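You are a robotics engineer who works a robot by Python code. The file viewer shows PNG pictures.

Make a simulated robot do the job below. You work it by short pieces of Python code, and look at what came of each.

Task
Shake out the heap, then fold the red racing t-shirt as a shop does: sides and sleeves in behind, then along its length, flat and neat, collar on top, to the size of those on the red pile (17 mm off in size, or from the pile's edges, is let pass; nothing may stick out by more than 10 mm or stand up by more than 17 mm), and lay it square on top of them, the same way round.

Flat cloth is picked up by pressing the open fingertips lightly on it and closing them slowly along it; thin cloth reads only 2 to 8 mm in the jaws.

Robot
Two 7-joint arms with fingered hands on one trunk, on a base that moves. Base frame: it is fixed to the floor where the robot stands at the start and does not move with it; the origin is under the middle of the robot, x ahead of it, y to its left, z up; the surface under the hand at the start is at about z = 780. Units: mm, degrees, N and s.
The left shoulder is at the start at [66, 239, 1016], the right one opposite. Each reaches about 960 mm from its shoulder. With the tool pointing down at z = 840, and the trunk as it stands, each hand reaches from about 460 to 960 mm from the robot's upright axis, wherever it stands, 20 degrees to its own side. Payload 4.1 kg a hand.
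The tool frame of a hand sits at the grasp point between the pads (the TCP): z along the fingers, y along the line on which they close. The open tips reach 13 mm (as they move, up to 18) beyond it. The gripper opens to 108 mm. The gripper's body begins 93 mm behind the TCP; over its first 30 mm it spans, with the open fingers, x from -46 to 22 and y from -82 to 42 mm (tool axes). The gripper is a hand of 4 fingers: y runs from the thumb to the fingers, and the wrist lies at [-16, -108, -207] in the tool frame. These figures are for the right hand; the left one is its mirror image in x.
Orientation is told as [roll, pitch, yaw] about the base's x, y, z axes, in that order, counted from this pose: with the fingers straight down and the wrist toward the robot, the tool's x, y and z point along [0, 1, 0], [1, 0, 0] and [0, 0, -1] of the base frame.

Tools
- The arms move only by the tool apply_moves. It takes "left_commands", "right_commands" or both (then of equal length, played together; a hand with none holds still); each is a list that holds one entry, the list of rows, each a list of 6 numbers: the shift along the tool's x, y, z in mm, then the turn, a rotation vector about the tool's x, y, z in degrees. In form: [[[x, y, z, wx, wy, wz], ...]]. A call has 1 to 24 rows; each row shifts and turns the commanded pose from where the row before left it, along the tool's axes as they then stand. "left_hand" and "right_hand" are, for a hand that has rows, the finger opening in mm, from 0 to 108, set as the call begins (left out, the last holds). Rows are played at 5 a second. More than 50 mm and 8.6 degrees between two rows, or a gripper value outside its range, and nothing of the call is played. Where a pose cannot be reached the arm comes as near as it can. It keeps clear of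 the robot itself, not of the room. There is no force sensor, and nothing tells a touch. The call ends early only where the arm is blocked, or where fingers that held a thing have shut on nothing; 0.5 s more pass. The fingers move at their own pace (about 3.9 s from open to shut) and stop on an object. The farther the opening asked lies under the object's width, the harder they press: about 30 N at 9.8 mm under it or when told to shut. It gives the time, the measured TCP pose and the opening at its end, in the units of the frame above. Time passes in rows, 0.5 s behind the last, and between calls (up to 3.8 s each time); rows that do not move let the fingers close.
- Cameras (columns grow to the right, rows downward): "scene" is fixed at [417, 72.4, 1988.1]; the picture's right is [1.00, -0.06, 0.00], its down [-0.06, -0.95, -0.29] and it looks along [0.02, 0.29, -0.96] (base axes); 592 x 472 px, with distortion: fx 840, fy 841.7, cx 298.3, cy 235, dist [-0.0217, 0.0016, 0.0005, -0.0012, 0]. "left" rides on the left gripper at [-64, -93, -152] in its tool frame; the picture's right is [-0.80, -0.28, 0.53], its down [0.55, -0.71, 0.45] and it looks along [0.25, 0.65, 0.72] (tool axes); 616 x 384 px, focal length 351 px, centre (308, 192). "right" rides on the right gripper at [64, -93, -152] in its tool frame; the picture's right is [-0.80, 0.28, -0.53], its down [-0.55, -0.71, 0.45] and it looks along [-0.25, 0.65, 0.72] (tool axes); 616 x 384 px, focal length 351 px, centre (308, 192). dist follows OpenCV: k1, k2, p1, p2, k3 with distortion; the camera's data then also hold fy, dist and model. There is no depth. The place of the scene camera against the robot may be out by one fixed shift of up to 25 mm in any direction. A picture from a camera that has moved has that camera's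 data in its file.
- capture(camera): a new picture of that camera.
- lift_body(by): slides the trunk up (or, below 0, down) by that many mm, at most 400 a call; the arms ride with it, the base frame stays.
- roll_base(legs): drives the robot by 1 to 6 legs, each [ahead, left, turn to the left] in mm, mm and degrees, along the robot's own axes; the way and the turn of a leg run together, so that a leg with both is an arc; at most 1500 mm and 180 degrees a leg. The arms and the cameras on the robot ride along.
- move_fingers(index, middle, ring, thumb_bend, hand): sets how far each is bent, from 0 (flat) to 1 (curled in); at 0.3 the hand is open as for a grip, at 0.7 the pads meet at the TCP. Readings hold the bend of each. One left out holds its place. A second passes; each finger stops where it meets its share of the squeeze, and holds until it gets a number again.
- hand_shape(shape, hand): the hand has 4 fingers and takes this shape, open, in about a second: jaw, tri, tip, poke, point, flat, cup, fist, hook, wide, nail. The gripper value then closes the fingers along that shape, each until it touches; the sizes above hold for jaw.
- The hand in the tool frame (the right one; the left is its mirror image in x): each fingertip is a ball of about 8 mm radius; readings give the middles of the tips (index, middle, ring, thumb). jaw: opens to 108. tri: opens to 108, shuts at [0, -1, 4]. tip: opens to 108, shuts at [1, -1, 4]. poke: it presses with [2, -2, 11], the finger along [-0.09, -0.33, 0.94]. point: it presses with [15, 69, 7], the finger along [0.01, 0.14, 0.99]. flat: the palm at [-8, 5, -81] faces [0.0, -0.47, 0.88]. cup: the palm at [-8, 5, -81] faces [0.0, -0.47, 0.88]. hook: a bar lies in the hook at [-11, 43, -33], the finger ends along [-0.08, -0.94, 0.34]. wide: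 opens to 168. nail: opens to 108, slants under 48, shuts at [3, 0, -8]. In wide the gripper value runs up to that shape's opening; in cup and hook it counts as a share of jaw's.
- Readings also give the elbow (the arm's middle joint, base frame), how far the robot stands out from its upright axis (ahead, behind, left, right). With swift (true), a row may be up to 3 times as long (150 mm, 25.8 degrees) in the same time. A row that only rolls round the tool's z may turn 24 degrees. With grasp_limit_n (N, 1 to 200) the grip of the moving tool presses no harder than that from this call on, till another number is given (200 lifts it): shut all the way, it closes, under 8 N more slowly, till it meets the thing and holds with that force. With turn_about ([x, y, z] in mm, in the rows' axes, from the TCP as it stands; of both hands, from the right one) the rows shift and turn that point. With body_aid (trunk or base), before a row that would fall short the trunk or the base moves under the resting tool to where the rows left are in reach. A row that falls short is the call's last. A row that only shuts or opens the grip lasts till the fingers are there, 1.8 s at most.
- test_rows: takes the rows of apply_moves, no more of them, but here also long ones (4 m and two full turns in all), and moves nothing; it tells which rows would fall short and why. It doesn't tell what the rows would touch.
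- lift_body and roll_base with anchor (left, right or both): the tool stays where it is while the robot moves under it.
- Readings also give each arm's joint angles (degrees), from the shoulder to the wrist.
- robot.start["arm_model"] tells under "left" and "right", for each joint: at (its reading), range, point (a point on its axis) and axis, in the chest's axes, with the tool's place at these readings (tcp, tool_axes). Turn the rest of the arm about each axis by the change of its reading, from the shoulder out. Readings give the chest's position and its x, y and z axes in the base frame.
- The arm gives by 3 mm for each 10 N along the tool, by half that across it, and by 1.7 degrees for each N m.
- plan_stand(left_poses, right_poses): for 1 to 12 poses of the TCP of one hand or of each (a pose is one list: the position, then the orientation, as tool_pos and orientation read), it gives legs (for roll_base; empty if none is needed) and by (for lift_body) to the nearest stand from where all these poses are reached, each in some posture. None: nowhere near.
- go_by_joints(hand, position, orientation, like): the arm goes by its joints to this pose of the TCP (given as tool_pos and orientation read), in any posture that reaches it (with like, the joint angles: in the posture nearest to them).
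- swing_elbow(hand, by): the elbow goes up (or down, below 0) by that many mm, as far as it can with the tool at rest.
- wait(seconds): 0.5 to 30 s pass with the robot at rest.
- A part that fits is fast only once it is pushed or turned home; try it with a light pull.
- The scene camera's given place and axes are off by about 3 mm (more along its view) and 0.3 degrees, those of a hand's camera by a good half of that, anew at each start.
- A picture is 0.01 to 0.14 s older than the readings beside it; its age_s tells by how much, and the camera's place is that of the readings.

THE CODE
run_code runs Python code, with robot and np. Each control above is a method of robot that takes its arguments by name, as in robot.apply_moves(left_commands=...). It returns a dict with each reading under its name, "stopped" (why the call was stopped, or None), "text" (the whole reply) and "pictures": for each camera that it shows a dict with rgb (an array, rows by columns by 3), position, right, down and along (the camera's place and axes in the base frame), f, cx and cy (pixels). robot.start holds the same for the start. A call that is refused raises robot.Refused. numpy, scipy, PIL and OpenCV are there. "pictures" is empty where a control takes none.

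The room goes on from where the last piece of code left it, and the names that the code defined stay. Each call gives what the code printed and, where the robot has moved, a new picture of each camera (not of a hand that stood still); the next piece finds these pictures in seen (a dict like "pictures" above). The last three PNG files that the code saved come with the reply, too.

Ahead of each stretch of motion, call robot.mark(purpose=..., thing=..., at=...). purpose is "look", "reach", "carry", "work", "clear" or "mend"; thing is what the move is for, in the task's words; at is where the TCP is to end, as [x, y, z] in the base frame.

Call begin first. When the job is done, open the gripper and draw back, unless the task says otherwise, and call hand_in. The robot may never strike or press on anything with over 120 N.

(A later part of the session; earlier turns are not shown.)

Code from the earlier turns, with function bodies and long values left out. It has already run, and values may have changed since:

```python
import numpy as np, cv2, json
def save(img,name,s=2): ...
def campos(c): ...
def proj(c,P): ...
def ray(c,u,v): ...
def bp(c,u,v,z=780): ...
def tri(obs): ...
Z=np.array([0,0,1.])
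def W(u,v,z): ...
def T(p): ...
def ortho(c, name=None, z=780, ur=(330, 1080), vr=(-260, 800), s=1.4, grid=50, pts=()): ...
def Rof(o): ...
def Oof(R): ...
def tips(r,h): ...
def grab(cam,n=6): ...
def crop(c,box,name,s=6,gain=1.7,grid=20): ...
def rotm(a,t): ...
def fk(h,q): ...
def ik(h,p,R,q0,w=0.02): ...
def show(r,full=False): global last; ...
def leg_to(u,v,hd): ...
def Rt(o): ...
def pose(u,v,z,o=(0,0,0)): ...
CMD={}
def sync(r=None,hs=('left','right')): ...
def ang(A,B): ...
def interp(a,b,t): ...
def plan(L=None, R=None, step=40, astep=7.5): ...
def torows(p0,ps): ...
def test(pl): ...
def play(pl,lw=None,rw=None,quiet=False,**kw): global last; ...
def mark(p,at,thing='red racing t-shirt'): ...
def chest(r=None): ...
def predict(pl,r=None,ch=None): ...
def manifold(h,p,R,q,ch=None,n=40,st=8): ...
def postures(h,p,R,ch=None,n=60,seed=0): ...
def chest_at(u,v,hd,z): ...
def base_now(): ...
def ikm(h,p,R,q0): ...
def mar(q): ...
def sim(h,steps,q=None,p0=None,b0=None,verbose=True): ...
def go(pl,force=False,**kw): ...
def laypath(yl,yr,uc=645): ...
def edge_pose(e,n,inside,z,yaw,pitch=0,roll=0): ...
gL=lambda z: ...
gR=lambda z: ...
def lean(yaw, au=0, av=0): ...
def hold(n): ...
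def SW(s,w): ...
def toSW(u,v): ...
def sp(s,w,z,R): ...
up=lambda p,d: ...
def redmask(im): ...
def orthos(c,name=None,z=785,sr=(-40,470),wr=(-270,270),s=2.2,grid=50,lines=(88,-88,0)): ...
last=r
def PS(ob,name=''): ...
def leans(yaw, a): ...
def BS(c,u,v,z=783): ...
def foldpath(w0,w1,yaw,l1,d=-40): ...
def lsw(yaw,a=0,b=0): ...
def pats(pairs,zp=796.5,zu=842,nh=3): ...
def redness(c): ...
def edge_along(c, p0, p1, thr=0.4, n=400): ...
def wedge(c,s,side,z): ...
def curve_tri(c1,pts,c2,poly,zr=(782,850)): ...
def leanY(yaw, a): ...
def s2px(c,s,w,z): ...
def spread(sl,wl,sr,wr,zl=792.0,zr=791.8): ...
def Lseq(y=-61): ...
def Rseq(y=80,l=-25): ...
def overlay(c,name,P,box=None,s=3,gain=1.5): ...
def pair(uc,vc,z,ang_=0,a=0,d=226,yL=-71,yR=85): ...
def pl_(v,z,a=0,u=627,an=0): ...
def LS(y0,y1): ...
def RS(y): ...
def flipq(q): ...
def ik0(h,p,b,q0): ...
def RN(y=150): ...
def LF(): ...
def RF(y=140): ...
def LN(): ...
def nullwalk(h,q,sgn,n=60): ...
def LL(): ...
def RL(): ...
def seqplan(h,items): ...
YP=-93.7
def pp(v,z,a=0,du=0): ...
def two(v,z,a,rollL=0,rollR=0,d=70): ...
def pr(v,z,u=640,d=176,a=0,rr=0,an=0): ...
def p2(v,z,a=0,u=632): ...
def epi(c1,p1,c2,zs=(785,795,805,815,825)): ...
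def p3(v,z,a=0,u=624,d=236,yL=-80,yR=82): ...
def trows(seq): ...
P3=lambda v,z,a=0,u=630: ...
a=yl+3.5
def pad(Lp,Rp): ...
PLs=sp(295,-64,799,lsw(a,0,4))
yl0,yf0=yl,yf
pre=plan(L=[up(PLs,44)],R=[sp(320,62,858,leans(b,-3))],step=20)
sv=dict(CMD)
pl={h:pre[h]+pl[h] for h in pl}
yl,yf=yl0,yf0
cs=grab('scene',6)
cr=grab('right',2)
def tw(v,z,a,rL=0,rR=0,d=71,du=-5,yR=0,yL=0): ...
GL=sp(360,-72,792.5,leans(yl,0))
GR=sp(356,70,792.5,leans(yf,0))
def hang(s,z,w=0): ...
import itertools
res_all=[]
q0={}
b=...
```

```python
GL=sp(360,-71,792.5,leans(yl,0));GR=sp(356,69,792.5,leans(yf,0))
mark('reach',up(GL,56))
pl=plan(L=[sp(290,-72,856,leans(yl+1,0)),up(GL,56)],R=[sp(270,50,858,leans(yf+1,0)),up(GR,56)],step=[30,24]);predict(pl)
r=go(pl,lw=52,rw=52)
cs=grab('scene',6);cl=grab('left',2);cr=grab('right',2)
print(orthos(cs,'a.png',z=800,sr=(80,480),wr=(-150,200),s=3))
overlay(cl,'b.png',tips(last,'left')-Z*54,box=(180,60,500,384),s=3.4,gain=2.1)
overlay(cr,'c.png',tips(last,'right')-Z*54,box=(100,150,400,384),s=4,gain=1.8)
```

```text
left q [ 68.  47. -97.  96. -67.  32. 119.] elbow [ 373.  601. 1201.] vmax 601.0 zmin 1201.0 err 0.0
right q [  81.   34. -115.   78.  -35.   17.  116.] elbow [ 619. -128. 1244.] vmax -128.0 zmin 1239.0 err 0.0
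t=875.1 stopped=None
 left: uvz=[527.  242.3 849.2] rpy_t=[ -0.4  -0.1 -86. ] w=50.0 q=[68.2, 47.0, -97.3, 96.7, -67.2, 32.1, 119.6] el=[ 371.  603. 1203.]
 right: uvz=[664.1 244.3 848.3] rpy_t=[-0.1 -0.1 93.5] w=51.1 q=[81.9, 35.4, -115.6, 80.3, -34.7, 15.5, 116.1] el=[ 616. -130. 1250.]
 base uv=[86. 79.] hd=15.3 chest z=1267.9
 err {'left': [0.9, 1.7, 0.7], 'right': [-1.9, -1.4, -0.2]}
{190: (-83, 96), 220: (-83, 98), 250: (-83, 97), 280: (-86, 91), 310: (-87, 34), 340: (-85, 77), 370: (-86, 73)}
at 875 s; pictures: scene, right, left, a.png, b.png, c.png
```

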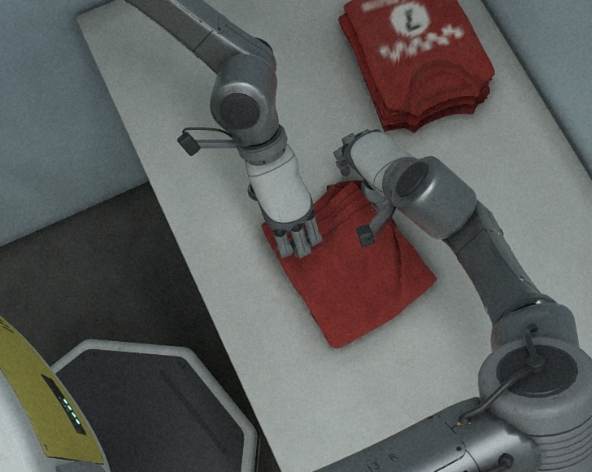

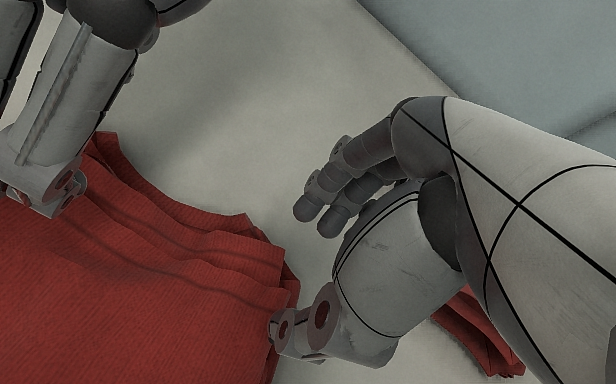

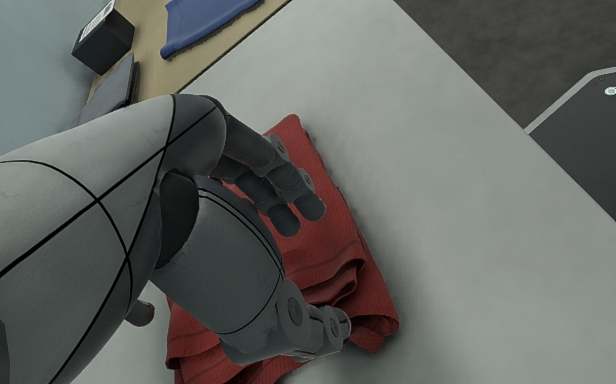

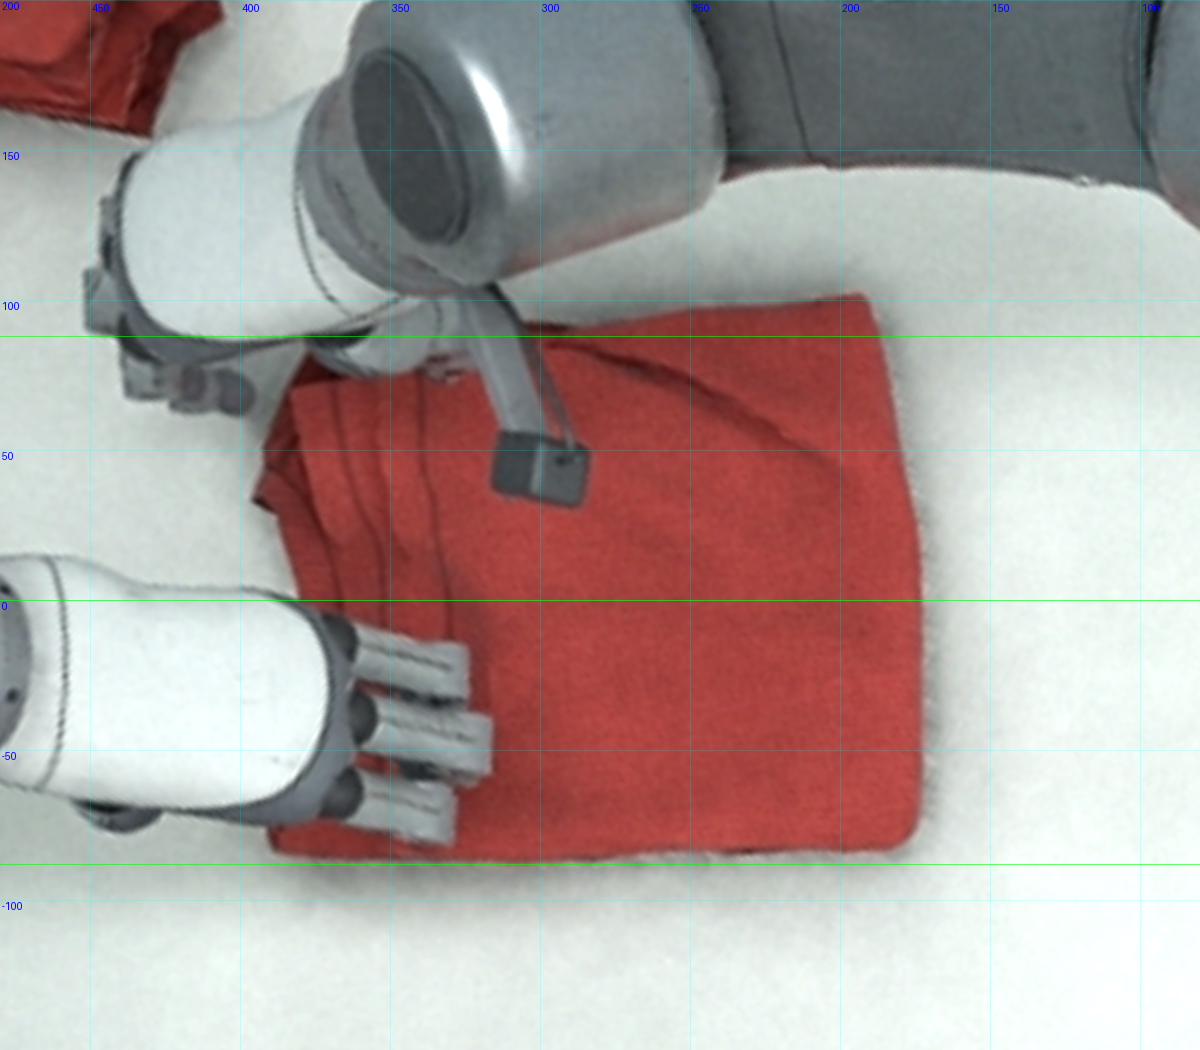

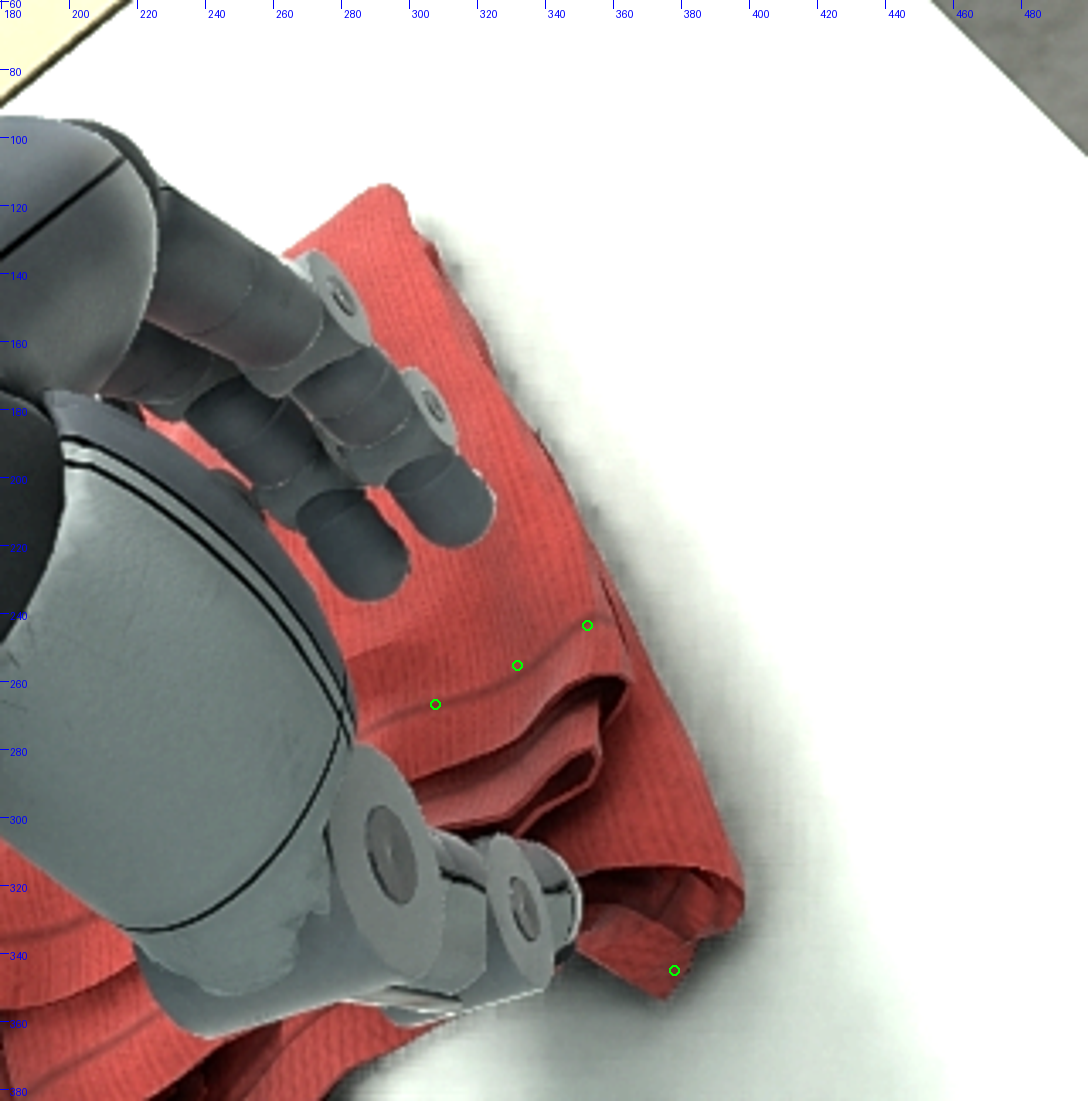

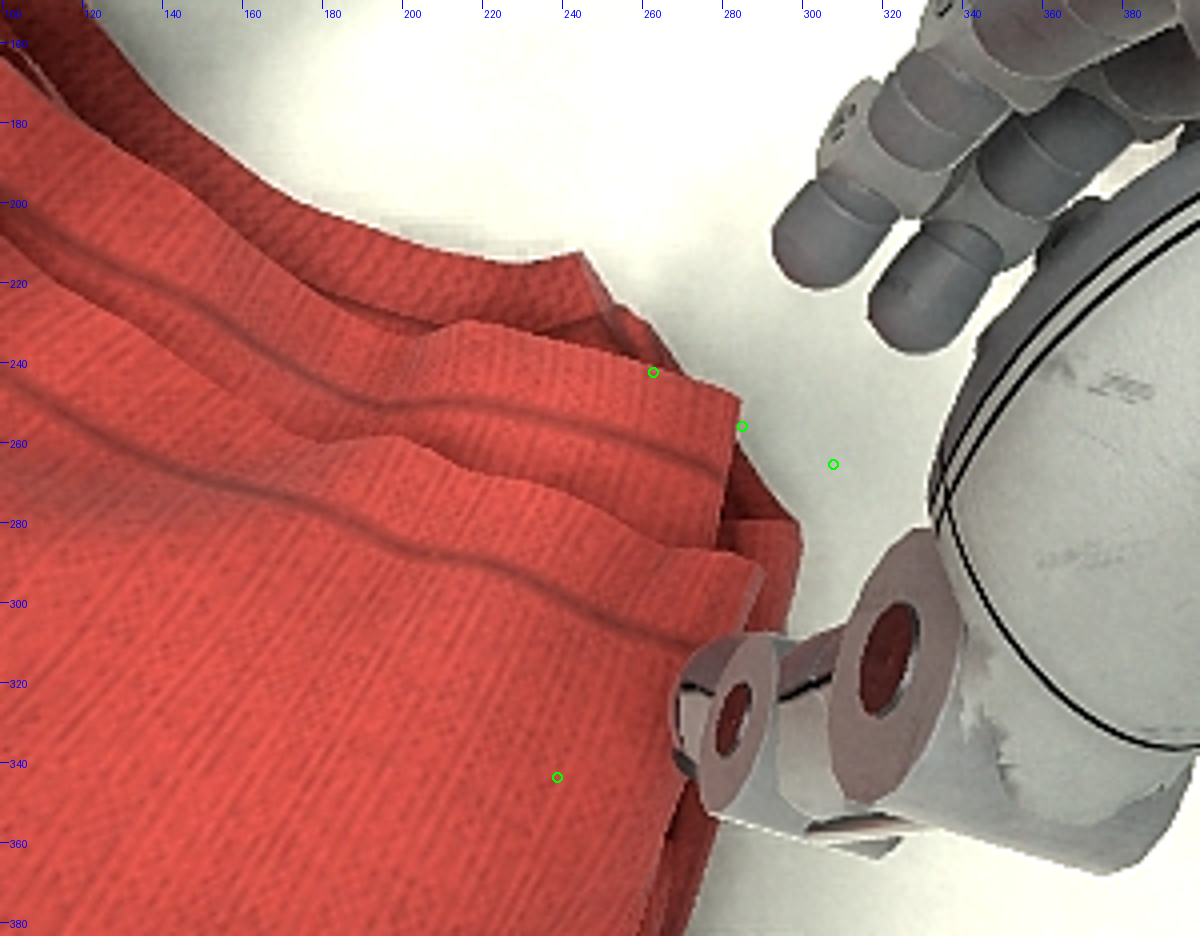

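```python
GL=sp(355,-70,792.8,leans(yl,-1));GR=sp(354,68,792.8,leans(yf,-3))
mark('reach',GR)
r=go(plan(L=[up(GL,30),up(GL,12),GL],R=[up(GR,30),up(GR,12),GR],step=[13,9,4]),lw=56,rw=56,quiet=True)
r=play(hold(11),lw=0,rw=0)
Lw=[sp(355,-70,806,leans(yl,-1)),sp(353,-70,830,leans(yl,-2)),sp(346,-70,856,leans(yl,-4))];Rw=[sp(354,68,806,leans(yf,-3)),sp(352,68,830,leans(yf,-3)),sp(345,68,856,leans(yf,-4))]
mark('carry',Rw[-1])
r=go(plan(L=Lw,R=Rw,step=[7,11,13]))
cs=grab('scene',4);cl=grab('left',2);cr=grab('right',2)
print(orthos(cs,'a.png',z=800,sr=(80,480),wr=(-150,200),s=3))
crop(cr,(0,0,440,384),'b.png',s=2.6,gain=1.7)
crop(cl,(100,80,500,384),'c.png',s=3,gain=2.1)
```

```text
t=882.5 stopped=None
 left: uvz=[528.6 234.7 798.2] rpy_t=[  0.    0.6 -86.5] w=0.0 q=[64.1, 42.4, -98.1, 90.3, -67.9, 30.6, 115.8] el=[ 375.  585. 1166.]
 right: uvz=[664.7 241.3 799.8] rpy_t=[-0.2 -2.7 93.5] w=0.0 q=[72.6, 34.0, -110.2, 74.5, -34.2, 15.8, 108.1] el=[ 606. -142. 1190.]
 base uv=[86. 79.] hd=15.3 chest z=1268.0
 err {'left': [1.2, -1.1, 5.4], 'right': [-0.5, -2.4, 7.0]}
t=884.6 stopped=None
 left: uvz=[528.8 227.9 856.8] rpy_t=[ -0.3   3.9 -86.5] w=0.0 q=[74.0, 43.9, -101.0, 97.3, -71.2, 31.9, 128.2] el=[ 398.  581. 1227.]
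 right: uvz=[664.  233.  856.2] rpy_t=[ 0.  -4.1 93.4] w=0.0 q=[78.2, 39.4, -111.2, 83.0, -34.1, 15.0, 111.3] el=[ 612. -163. 1237.]
 base uv=[86. 79.] hd=15.3 chest z=1267.9
 err {'left': [0.8, 1.2, 0.8], 'right': [-1.7, -1.6, 0.2]}
{220: (-95, 88), 250: (-92, 88), 280: (-90, 87), 310: (-88, 90), 340: (-85, 71), 370: (-77, 57)}
at 885 s; pictures: scene, right, left, a.png, b.png, c.png
```

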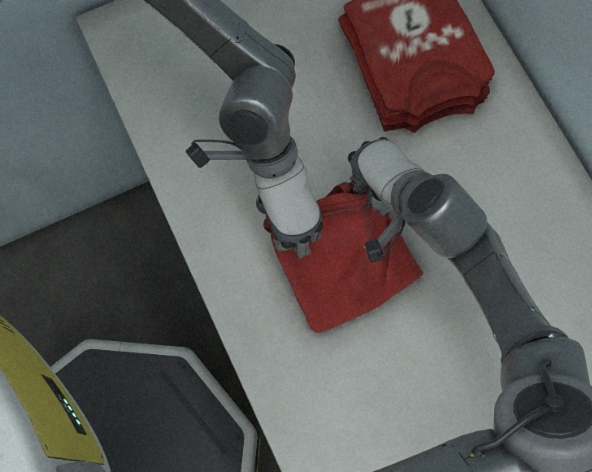

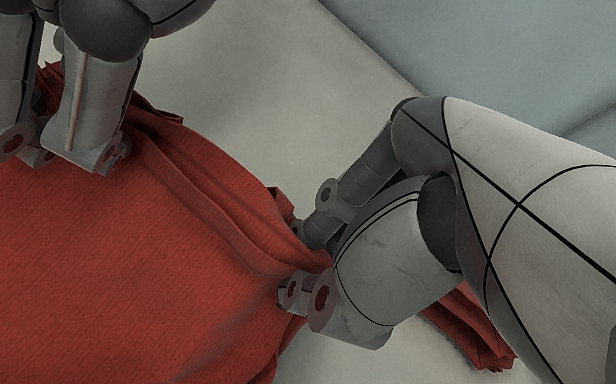

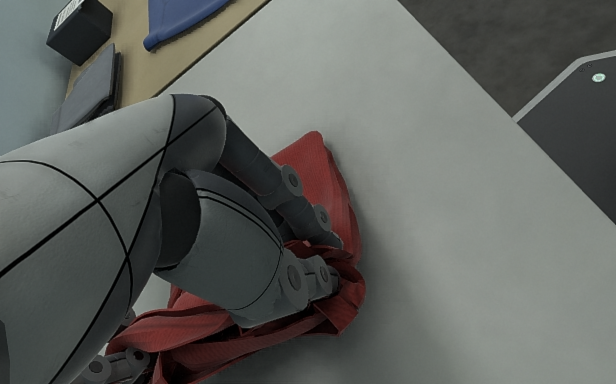

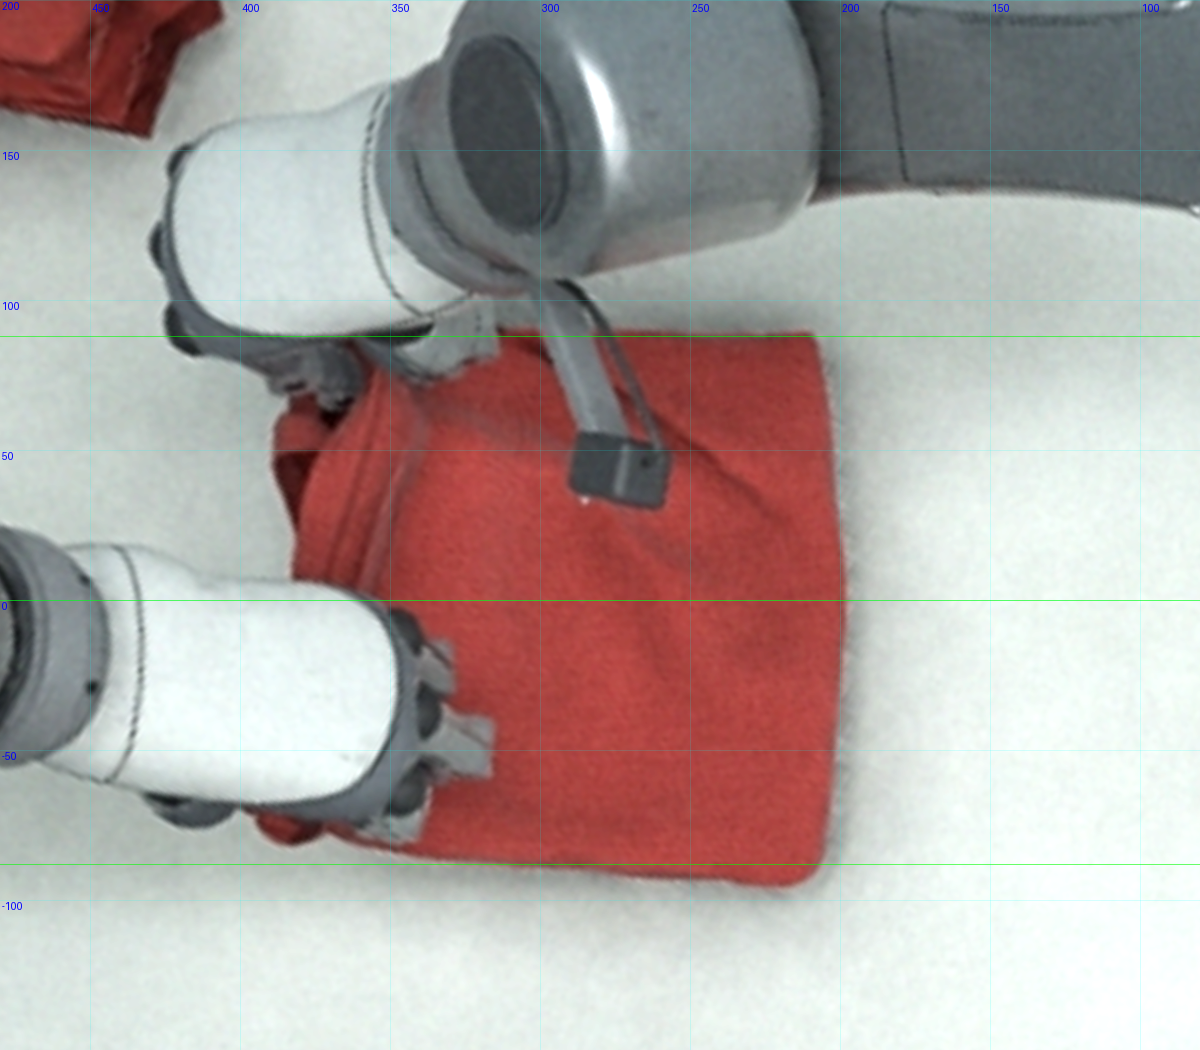

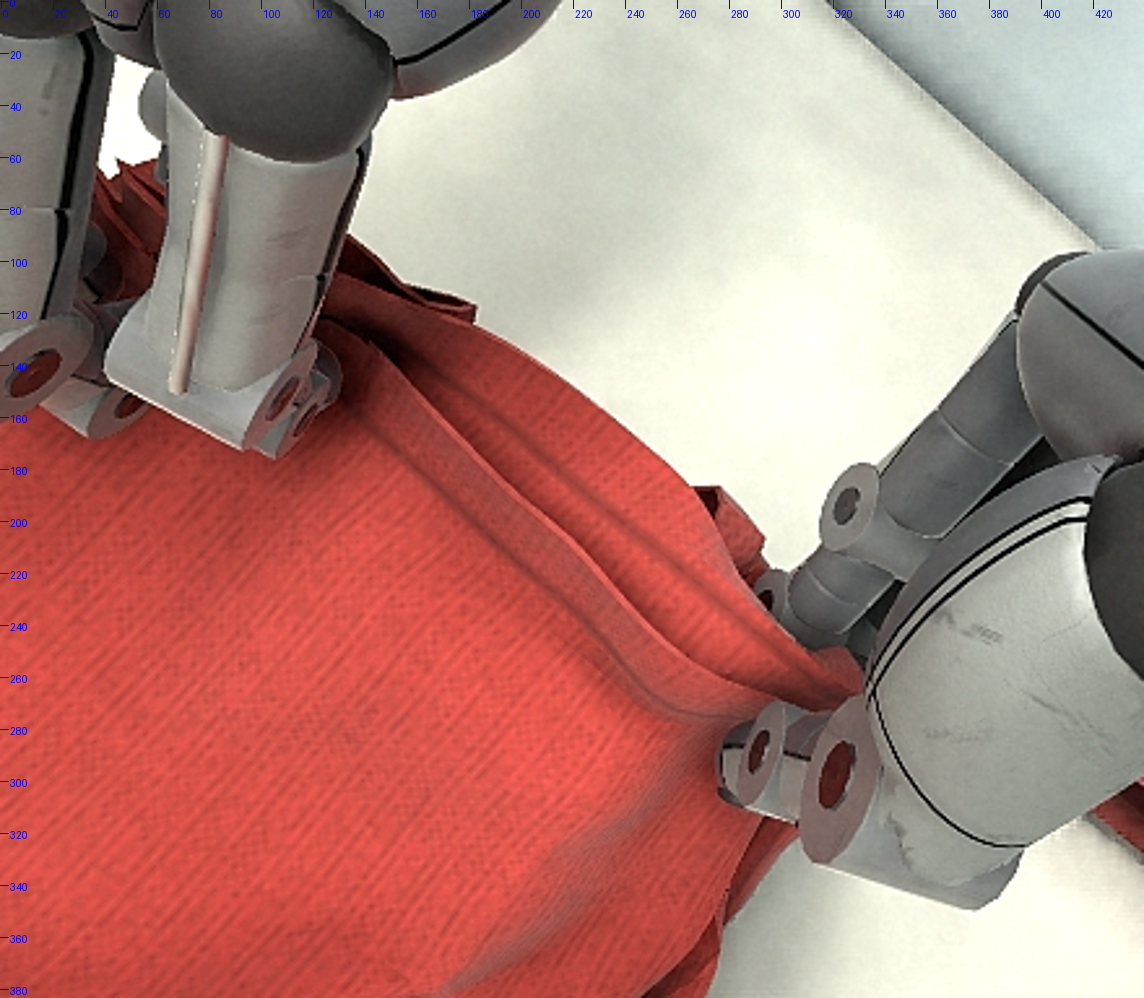

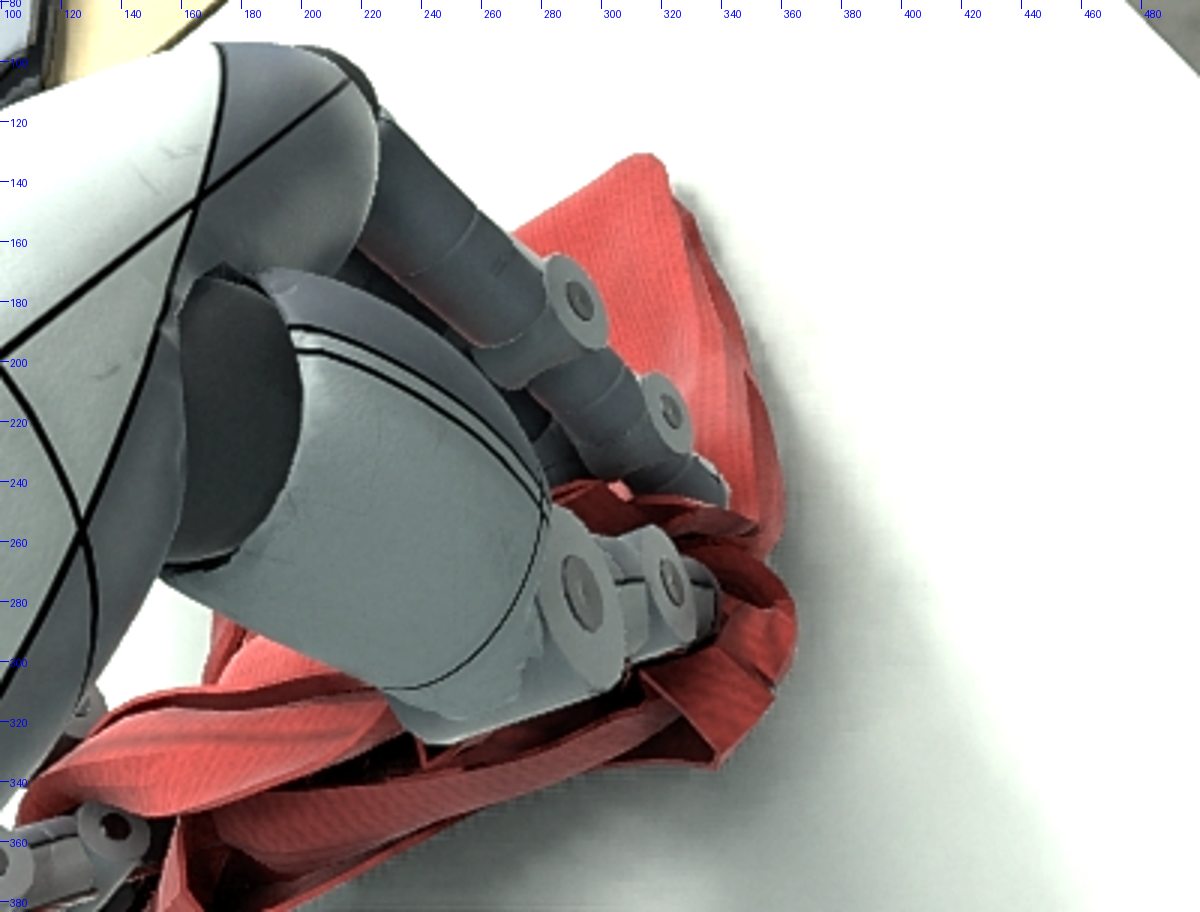

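```python
S=[(322,898,-3),(284,934,-2),(240,956,-2),(212,970,-3),(206,1000,-6),(206,1030,-10)]
Lw=[sp(s,-71,z,lsw(yl,l,-1*i)) for i,(s,z,l) in enumerate(S)];Rw=[sp(s-1,69,z,lsw(yf,l,-1.6*i)) for i,(s,z,l) in enumerate(S)]
pl=plan(L=Lw,R=Rw,step=[17,18,17,14,13,13]);predict(pl)
mark('carry',tw(365,866,-26)[0])
r=go(pl)
cs=grab('scene',4);cl=grab('left',2);cr=grab('right',2)
crop(cs,(220,150,592,472),'a.png',s=3,gain=1.8)
crop(cr,(0,0,616,384),'b.png',s=2,gain=1.7)
crop(cl,(0,0,616,384),'c.png',s=2,gain=2.0)
```

```text
left q [ 103.   31. -100.  102.  -74.   36.  161.] elbow [ 466.  454. 1390.] vmax 578.0 zmin 1234.0 err 0.0
right q [  86.   70. -106.  107.  -36.   19.  106.] elbow [ 554. -332. 1345.] vmax -167.0 zmin 1247.0 err 0.0
t=889.8 stopped=None
 left: uvz=[ 537.1   87.3 1030.2] rpy_t=[  4.9   9.8 -86.1] w=0.0 q=[103.3, 30.7, -99.8, 102.5, -73.4, 36.3, 160.7] el=[ 463.  455. 1391.]
 right: uvz=[ 673.6   92.9 1029.9] rpy_t=[-8.1 -9.9 94.2] w=0.0 q=[85.2, 71.3, -105.6, 107.6, -38.3, 19.1, 107.6] el=[ 548. -334. 1347.]
 base uv=[86. 79.] hd=15.3 chest z=1269.6
 err {'left': [1.1, 0.4, 0.2], 'right': [-2.2, -2.1, -0.1]}
at 893 s; pictures: scene, right, left, a.png, b.png, c.png
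```

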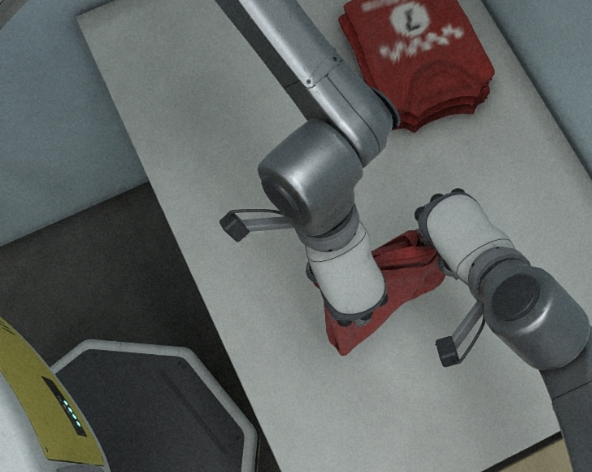

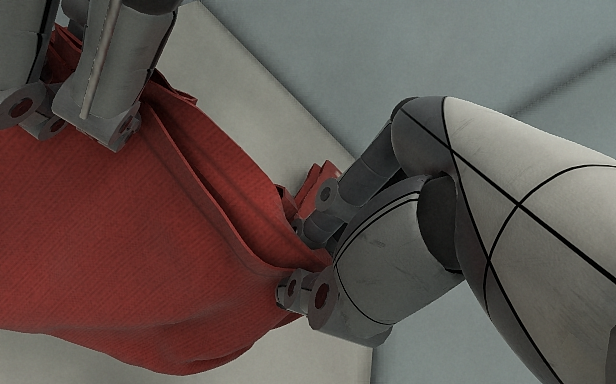

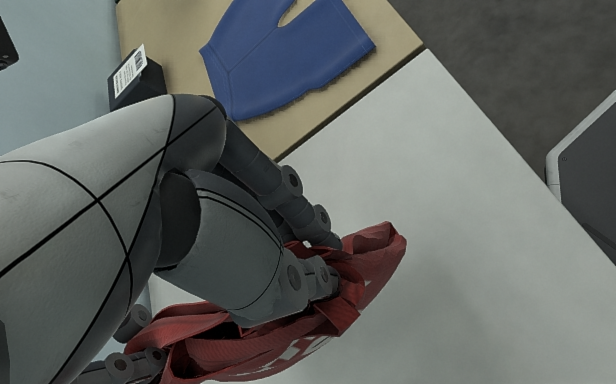

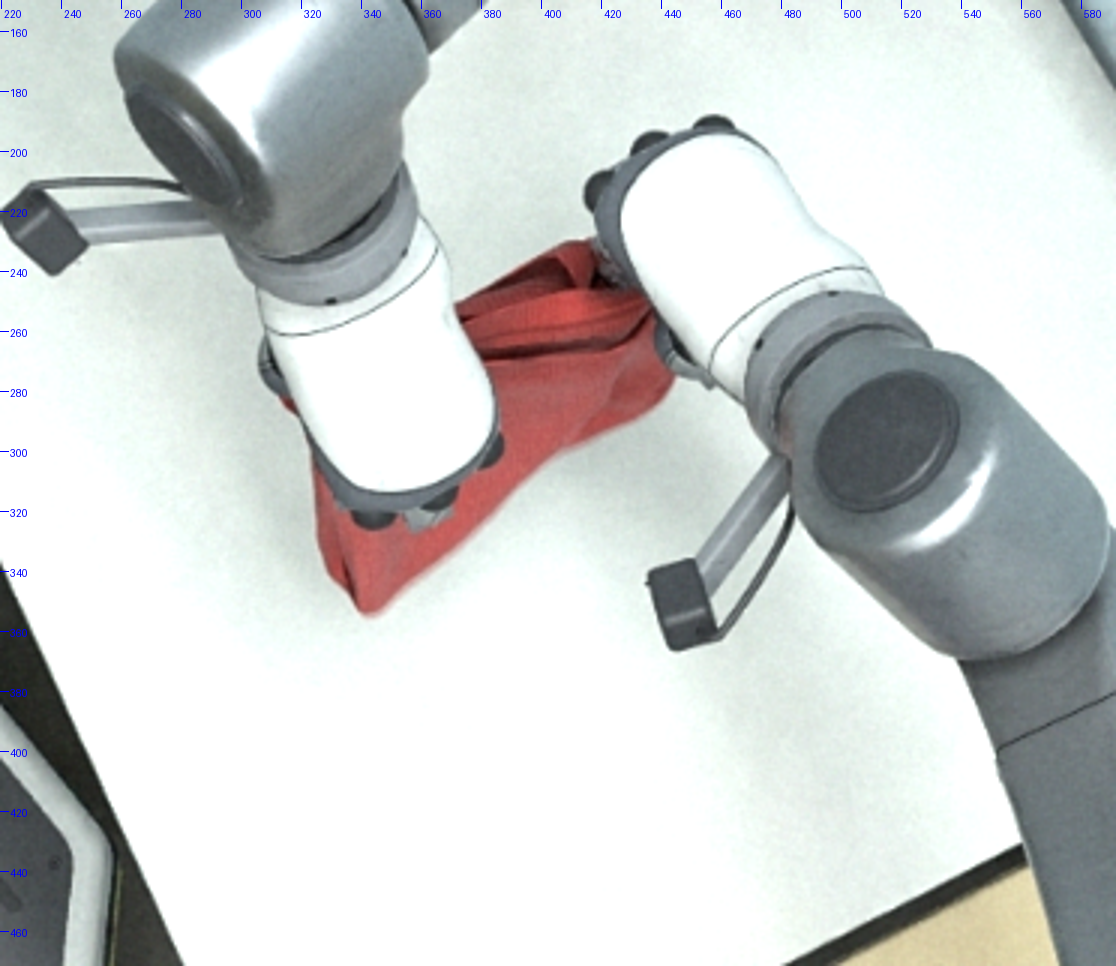

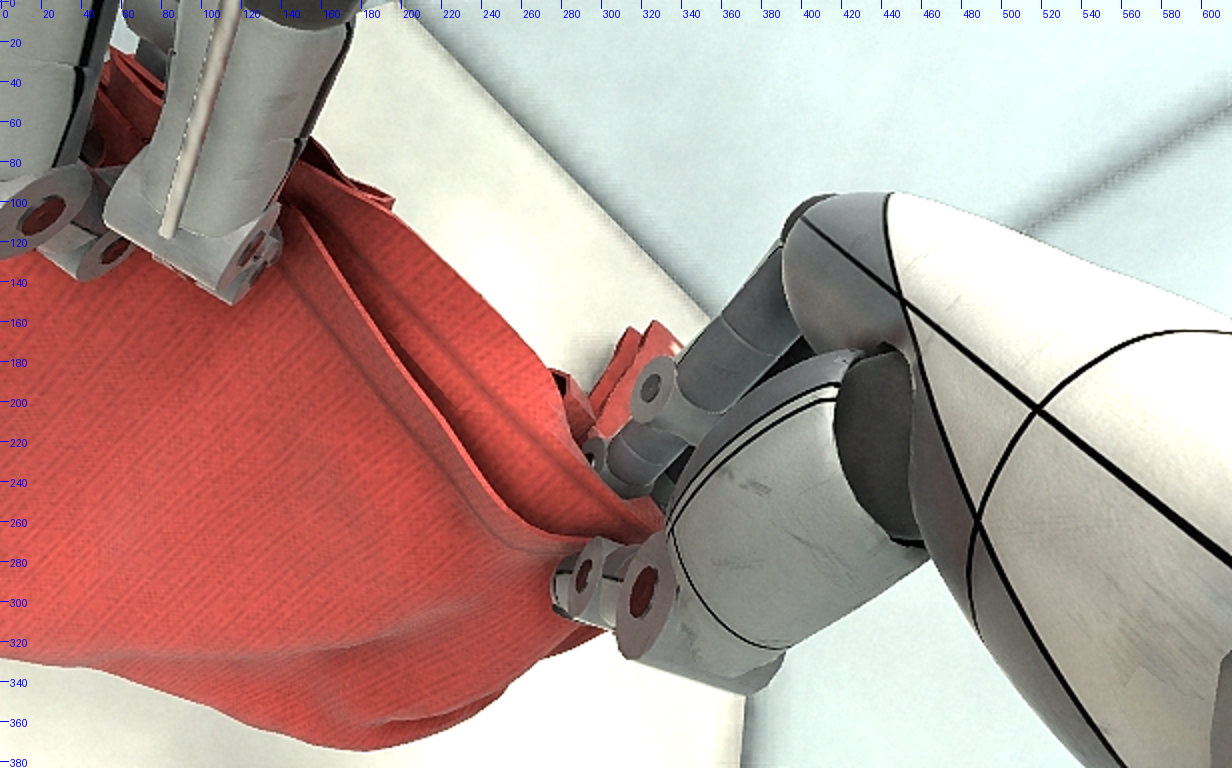

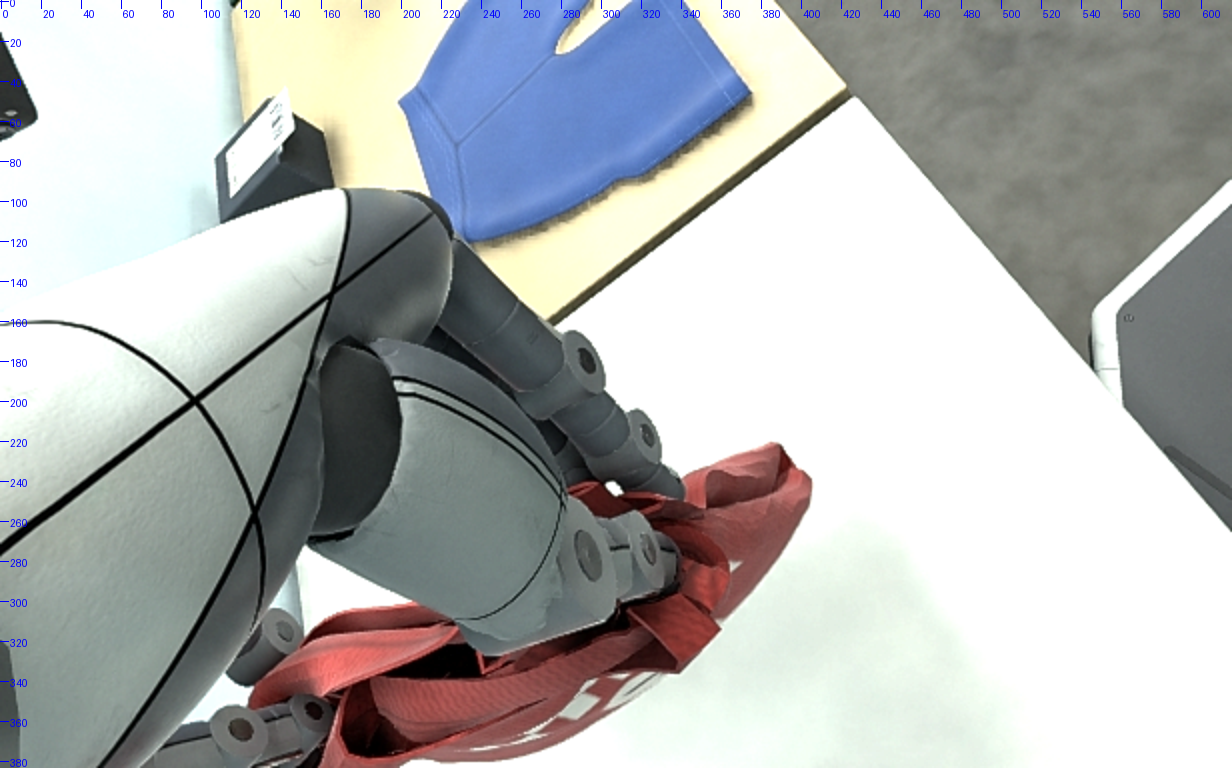

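```python
PS([(cl,389,221),(cs,343,354)],'near bottom corner')
for p in [(443,277),(435,287),(400,305),(370,332)]:
    print(p,[T(bp(cs,*p,z)).round(0).tolist() for z in (850,870,890)])
def ride(p,b0,b1):
    c0,A0=chest_at(*b0);c1,A1=chest_at(*b1);M=A1@A0.T
    return (c1+M@(p[0]-c0),M@p[1])
bn=base_now()
for b in [(108,200,21,1269),(108,200,21,1230),(108,190,23,1230)]:
    print(b)
    rL,rR=-6,-14
    mid=[pr(190,1040,690,140,-16,rr=-10,an=-4)]
    for i,h in enumerate(['left','right']):
        p1=ride(CMD[h],bn,b)
        P=[tw(380,1045,-20,rL,rR,du=-60,d=70)[i],tw(531,1045,-26,rL,rR,d=70)[i],tw(531,1006,-26,rL,rR,d=70)[i],tw(420,930,-26,rL,rR,d=70)[i],tw(365,866,-26,rL,rR,d=70)[i],tw(300,862,3,rL,rR,d=70)[i]]
        q,res=sim(h,[(p1,None)]+[(p,None) for p in P],p0=p1,b0=b)
```

```text
near bottom corner [153.3 -85.2] [525.2  33.5 885.9] [[-1.6, 1.3], [-1.1, 0.9]]
(443, 277) [[706.0, 75.0, 850.0], [700.0, 72.0, 870.0], [695.0, 69.0, 890.0]]
(435, 287) [[689.0, 67.0, 850.0], [684.0, 64.0, 870.0], [679.0, 61.0, 890.0]]
(400, 305) [[633.0, 65.0, 850.0], [629.0, 62.0, 870.0], [625.0, 59.0, 890.0]]
(370, 332) [[578.0, 49.0, 850.0], [575.0, 47.0, 870.0], [572.0, 44.0, 890.0]]
(108, 200, 21, 1269)
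  l [ 555.  253. 1029.] q [ 103.   30. -100.  101.  -73.   37.  160.] el [ 445.  610. 1388.] vmax 610 marg 12 err 0.0
  l [ 718.  385. 1045.] q [ 95.  27. -95.  64. -59.  64. 111.] el [ 456.  610. 1337.] vmax 628 marg 24 err 0.0
  l [ 783.  536. 1045.] q [ 92.  26. -97.  38. -57.  76.  89.] el [ 458.  609. 1313.] vmax 618 marg 36 err 0.0
  l [ 783.  536. 1006.] q [ 89.  25. -98.  37. -58.  73.  88.] el [ 460.  607. 1290.] vmax 607 marg 35 err 0.0
  l [775. 425. 930.] q [ 87.  15. -99.  38. -60.  65.  97.] el [ 478.  551. 1250.] vmax 593 marg 36 err 0.0
  l [772. 370. 866.] q [  82.    5. -101.   29.  -61.   62.   97.] el [ 480.  498. 1204.] vmax 527 marg 27 err 0.0
  l [768. 305. 862.] q [ 72.   6. -86.  28. -47.  62.  79.] el [ 461.  517. 1148.] vmax 519 marg 26 err 0.0
  r [ 693.  275. 1029.] q [  84.   71. -105.  106.  -37.   20.  107.] el [ 612. -163. 1341.] vmax -163 marg 38 err 0.0
  r [ 858.  375. 1045.] q [ 76.  54. -91.  76. -26.  19.  99.] el [ 649.  -76. 1269.] vmax -76 marg 43 err 0.0
  r [ 923.  526. 1045.] q [ 77.  24. -86.  32. -14.  34.  85.] el [ 639.  115. 1210.] vmax 115 marg 30 err 0.0
  r [ 923.  526. 1006.] q [ 74.  20. -85.  26. -12.  35.  80.] el [ 628.  130. 1184.] vmax 130 marg 24 err 0.0
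  r [915. 415. 930.] q [ 62.  34. -78.  45. -15.  31.  72.] el [ 633.   15. 1141.] vmax 84 marg 34 err 0.0
  r [912. 360. 866.] q [ 55.  34. -74.  43. -13.  34.  64.] el [ 615.  -10. 1103.] vmax 0 marg 41 err 0.0
  r [908. 295. 862.] q [  74.   42. -108.   53.  -29.   25.   98.] el [ 653.  -14. 1220.] vmax -14 marg 39 err 0.0
(108, 200, 21, 1230)
  l [555. 253. 990.] q [ 103.   30. -100.  101.  -73.   37.  160.] el [ 445.  610. 1349.] vmax 610 marg 12 err 0.0
  l [ 718.  385. 1045.] q [ 98.  29. -94.  64. -57.  67. 111.] el [ 452.  610. 1319.] vmax 629 marg 22 err 0.0
  l [ 783.  536. 1045.] q [ 95.  27. -96.  38. -56.  79.  89.] el [ 457.  608. 1295.] vmax 618 marg 36 err 0.0
  l [ 783.  536. 1006.] q [ 92.  26. -97.  38. -57.  76.  89.] el [ 458.  609. 1274.] vmax 609 marg 36 err 0.0
  l [775. 425. 930.] q [ 90.  17. -99.  41. -60.  67.  99.] el [ 477.  559. 1237.] vmax 597 marg 38 err 0.0
  l [772. 370. 866.] q [  86.    8. -100.   35.  -61.   63.  100.] el [ 484.  512. 1194.] vmax 538 marg 31 err 0.0
  l [768. 305. 862.] q [ 75.  10. -85.  35. -47.  61.  84.] el [ 465.  538. 1134.] vmax 538 marg 33 err 0.0
  r [693. 275. 990.] q [  84.   71. -105.  106.  -37.   20.  107.] el [ 612. -163. 1302.] vmax -163 marg 38 err 0.0
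  r [ 858.  375. 1045.] q [ 81.  56. -93.  78. -26.  20. 102.] el [ 649.  -78. 1260.] vmax -78 marg 43 err 0.0
  r [ 923.  526. 1045.] q [ 81.  26. -88.  35. -14.  33.  90.] el [ 646.  107. 1198.] vmax 107 marg 33 err 0.0
  r [ 923.  526. 1006.] q [ 77.  24. -87.  32. -13.  33.  85.] el [ 639.  115. 1172.] vmax 115 marg 30 err 0.0
  r [915. 415. 930.] q [ 65.  37. -80.  50. -16.  29.  77.] el [6.420e+02 1.000e+00 1.129e+03] vmax 71 marg 39 err 0.0
  r [912. 360. 866.] q [ 57.  39. -75.  50. -15.  32.  69.] el [ 624.  -30. 1088.] vmax -17 marg 48 err 0.0
  r [908. 295. 862.] q [  78.   45. -110.   57.  -30.   26.  102.] el [ 657.  -21. 1214.] vmax -21 marg 37 err 0.0
(108, 190, 23, 1230)
  l [553. 258. 990.] q [ 103.   30. -100.  101.  -73.   37.  160.] el [ 431.  611. 1349.] vmax 611 marg 12 err 0.0
  l [ 718.  385. 1045.] q [ 98.  26. -93.  62. -57.  68. 109.] el [ 444.  600. 1316.] vmax 626 marg 23 err 0.0
  l [ 783.  536. 1045.] q [ 95.  23. -96.  32. -56.  81.  86.] el [ 453.  588. 1288.] vmax 604 marg 30 err 0.0
  l [ 783.  536. 1006.] q [ 92.  22. -97.  32. -56.  78.  85.] el [ 454.  589. 1267.] vmax 589 marg 30 err 0.0
  l [775. 425. 930.] q [ 90.  14. -99.  37. -59.  69.  96.] el [ 470.  543. 1232.] vmax 579 marg 33 err 0.0
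  l [772. 370. 866.] q [  86.    5. -100.   31.  -60.   65.   97.] el [ 475.  497. 1189.] vmax 522 marg 28 err 0.0
  l [768. 305. 862.] q [ 76.   7. -85.  30. -46.  64.  81.] el [ 457.  519. 1132.] vmax 520 marg 28 err 0.0
  r [690. 285. 990.] q [  84.   71. -105.  106.  -37.   20.  107.] el [ 625. -155. 1302.] vmax -155 marg 38 err 0.0
  r [ 858.  375. 1045.] q [ 80.  58. -93.  79. -26.  19. 103.] el [ 655.  -81. 1263.] vmax -81 marg 43 err 0.0
  r [ 923.  526. 1045.] q [ 80.  29. -88.  37. -15.  32.  90.] el [ 653.   99. 1200.] vmax 99 marg 35 err 0.0
  r [ 923.  526. 1006.] q [ 77.  26. -86.  34. -14.  32.  86.] el [ 647.  107. 1173.] vmax 107 marg 32 err 0.0
  r [915. 415. 930.] q [ 64.  39. -79.  52. -17.  28.  78.] el [ 648.   -6. 1129.] vmax 64 marg 41 err 0.0
  r [912. 360. 866.] q [ 56.  41. -74.  51. -16.  30.  69.] el [ 630.  -38. 1088.] vmax -23 marg 49 err 0.0
  r [908. 295. 862.] q [  78.   47. -110.   59.  -31.   25.  103.] el [ 664.  -25. 1218.] vmax -25 marg 37 err 0.0
at 893 s; pictures: none, as the robot has not moved
```

```python
for b in [(108,220,22,1269),(108,220,22,1235),(108,230,23,1250)]:
    print(b)
    for i,h in enumerate(['left','right']):
        p1=ride(CMD[h],bn,b)
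        P=[tw(400,1045,-20,rL,rR,du=-50,d=70)[i],tw(575,1030,-26,rL,rR,d=70)[i],tw(575,985,-26,rL,rR,d=70)[i],tw(420,930,-26,rL,rR,d=70)[i],tw(365,866,-26,rL,rR,d=70)[i],tw(300,862,3,rL,rR,d=70)[i]]
        q,res=sim(h,[(p1,None)]+[(p,None) for p in P],p0=p1,b0=b,verbose=False)
        print(' ',h,[(round(float(e),1),round(float(v)),round(float(m))) for e,v,m in res])
print(last['text'][-900:])
```

```text
(108, 220, 22, 1269)
  left [(0.0, 636, 12), (0.0, 649, 23), (0.0, 634, 30), (0.0, 620, 27), (0.0, 610, 31), (0.0, 527, 23), (0.0, 517, 22)]
  right [(0.0, -134, 38), (0.0, -51, 43), (0.0, 180, 19), (0.2, 199, 14), (0.0, 129, 36), (0.0, -4, 52), (0.0, 12, 18)]
(108, 220, 22, 1235)
  left [(0.0, 636, 12), (0.0, 649, 23), (0.0, 634, 30), (0.0, 624, 29), (0.0, 615, 33), (0.0, 537, 27), (0.0, 535, 28)]
  right [(0.0, -134, 38), (0.0, -53, 43), (0.0, 165, 24), (0.0, 187, 16), (0.0, 121, 33), (0.0, -16, 51), (0.0, -18, 37)]
(108, 230, 23, 1250)
  left [(0.0, 651, 12), (0.0, 659, 24), (0.0, 635, 28), (0.0, 623, 27), (0.0, 612, 30), (0.0, 529, 22), (0.0, 522, 22)]
  right [(0.0, -115, 38), (0.0, -52, 43), (0.0, 156, 30), (0.0, 173, 23), (0.0, 118, 36), (0.0, -12, 50), (0.0, -15, 39)]
4], [9.2, 9.0, 3.1], [28.4, 3.2, 1.6], [-0.9, -10.8, 3.3]]
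left_joint angles: [103.3, 30.7, -99.8, 102.5, -73.4, 36.3, 160.7]
left_elbow: [259.0, 595.0, 1391.0]
right_tool_pos: [589.7, 338.5, 1029.9]
right_orientation: [-8.1, -9.9, 116.2]
right_gripper_width: 0.0
right_shape: jaw
right_bend: [0.71, 0.71, 0.72, 0.61]
right_fingertips: [[8.5, -1.6, 3.2], [-10.3, 0.6, 4.1], [-27.6, -0.2, 0.3], [-0.5, -16.4, 1.7]]
right_joint angles: [85.2, 71.3, -105.6, 107.6, -38.3, 19.1, 107.6]
right_elbow: [633.0, -105.0, 1347.0]
left joints allow a turn about the tool's z of: [90.0, -20.0]
right joints allow a turn about the tool's z of: [80.0, -150.0]
trunk travel left (down, up): [-775.0, 165.0]
robot x, y, heading: [50.0, 105.3, 37.3]
stands out: [610.0, 290.0, 330.0, 610.0]
chest position: [54.0, 108.7, 1269.6]
chest axes: [[0.7987, 0.6017, -0.0044], [-0.6017, 0.7987, 0.0013], [0.0043, 0.0016, 1.0]]
at 893 s; pictures: none, as the robot has not moved
```

```python
b=(108,210,22.5,1269.6)
tgt=tw(370,1068,-22,rL,rR,du=-70,d=70)
pre=[ride(p,b,bn) for p in tgt]
print([T(p[0]).round(0) for p in pre])
pl=plan(L=[pre[0]],R=[pre[1]],step=22,astep=5);predict(pl)
r=go(pl)
r=robot.roll_base(legs=[leg_to(*b[:3])]);show(r);sync()
cs=grab('scene',3);cl=grab('left',2);cr=grab('right',2)
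crop(cr,(0,0,616,384),'b.png',s=2,gain=1.7)
crop(cl,(0,0,616,384),'c.png',s=2,gain=2.0)
```

```text
[array([ 701.,  167., 1068.]), array([ 839.,  141., 1068.])]
left q [ 99.  26. -95.  66. -59.  65. 115.] elbow [ 481.  429. 1359.] vmax 460.0 zmin 1359.0 err 0.0
right q [ 75.  61. -89.  84. -26.  17.  99.] elbow [ 582. -294. 1281.] vmax -294.0 zmin 1281.0 err 0.0
t=894.9 stopped=None
 left: uvz=[ 701.6  168.  1068. ] rpy_t=[  4.4  22.1 -99.9] w=0.0 q=[99.6, 25.7, -94.8, 66.6, -59.0, 65.5, 115.7] el=[ 477.  432. 1360.]
 right: uvz=[ 836.7  138.1 1068. ] rpy_t=[-13.2 -22.8  81.9] w=0.0 q=[74.9, 61.8, -88.9, 85.5, -25.8, 16.9, 98.0] el=[ 576. -297. 1285.]
 base uv=[86. 79.] hd=15.3 chest z=1269.6
 err {'left': [0.7, 1.0, 0.0], 'right': [-2.0, -2.4, 0.0]}
t=897.2 stopped=None
 left: uvz=[ 708.4  375.7 1068.2] rpy_t=[  4.5  22.2 -92.6] w=0.0 q=[99.7, 25.5, -94.8, 66.5, -59.0, 65.4, 115.8] el=[ 453.  609. 1361.]
 right: uvz=[ 845.4  363.6 1067.9] rpy_t=[-13.2 -22.6  88.7] w=0.0 q=[75.4, 61.9, -89.7, 85.8, -26.0, 16.2, 98.7] el=[ 643. -101. 1288.]
 base uv=[107. 210.] hd=22.1 chest z=1269.6
at 898 s; pictures: scene, right, left, b.png, c.png
```

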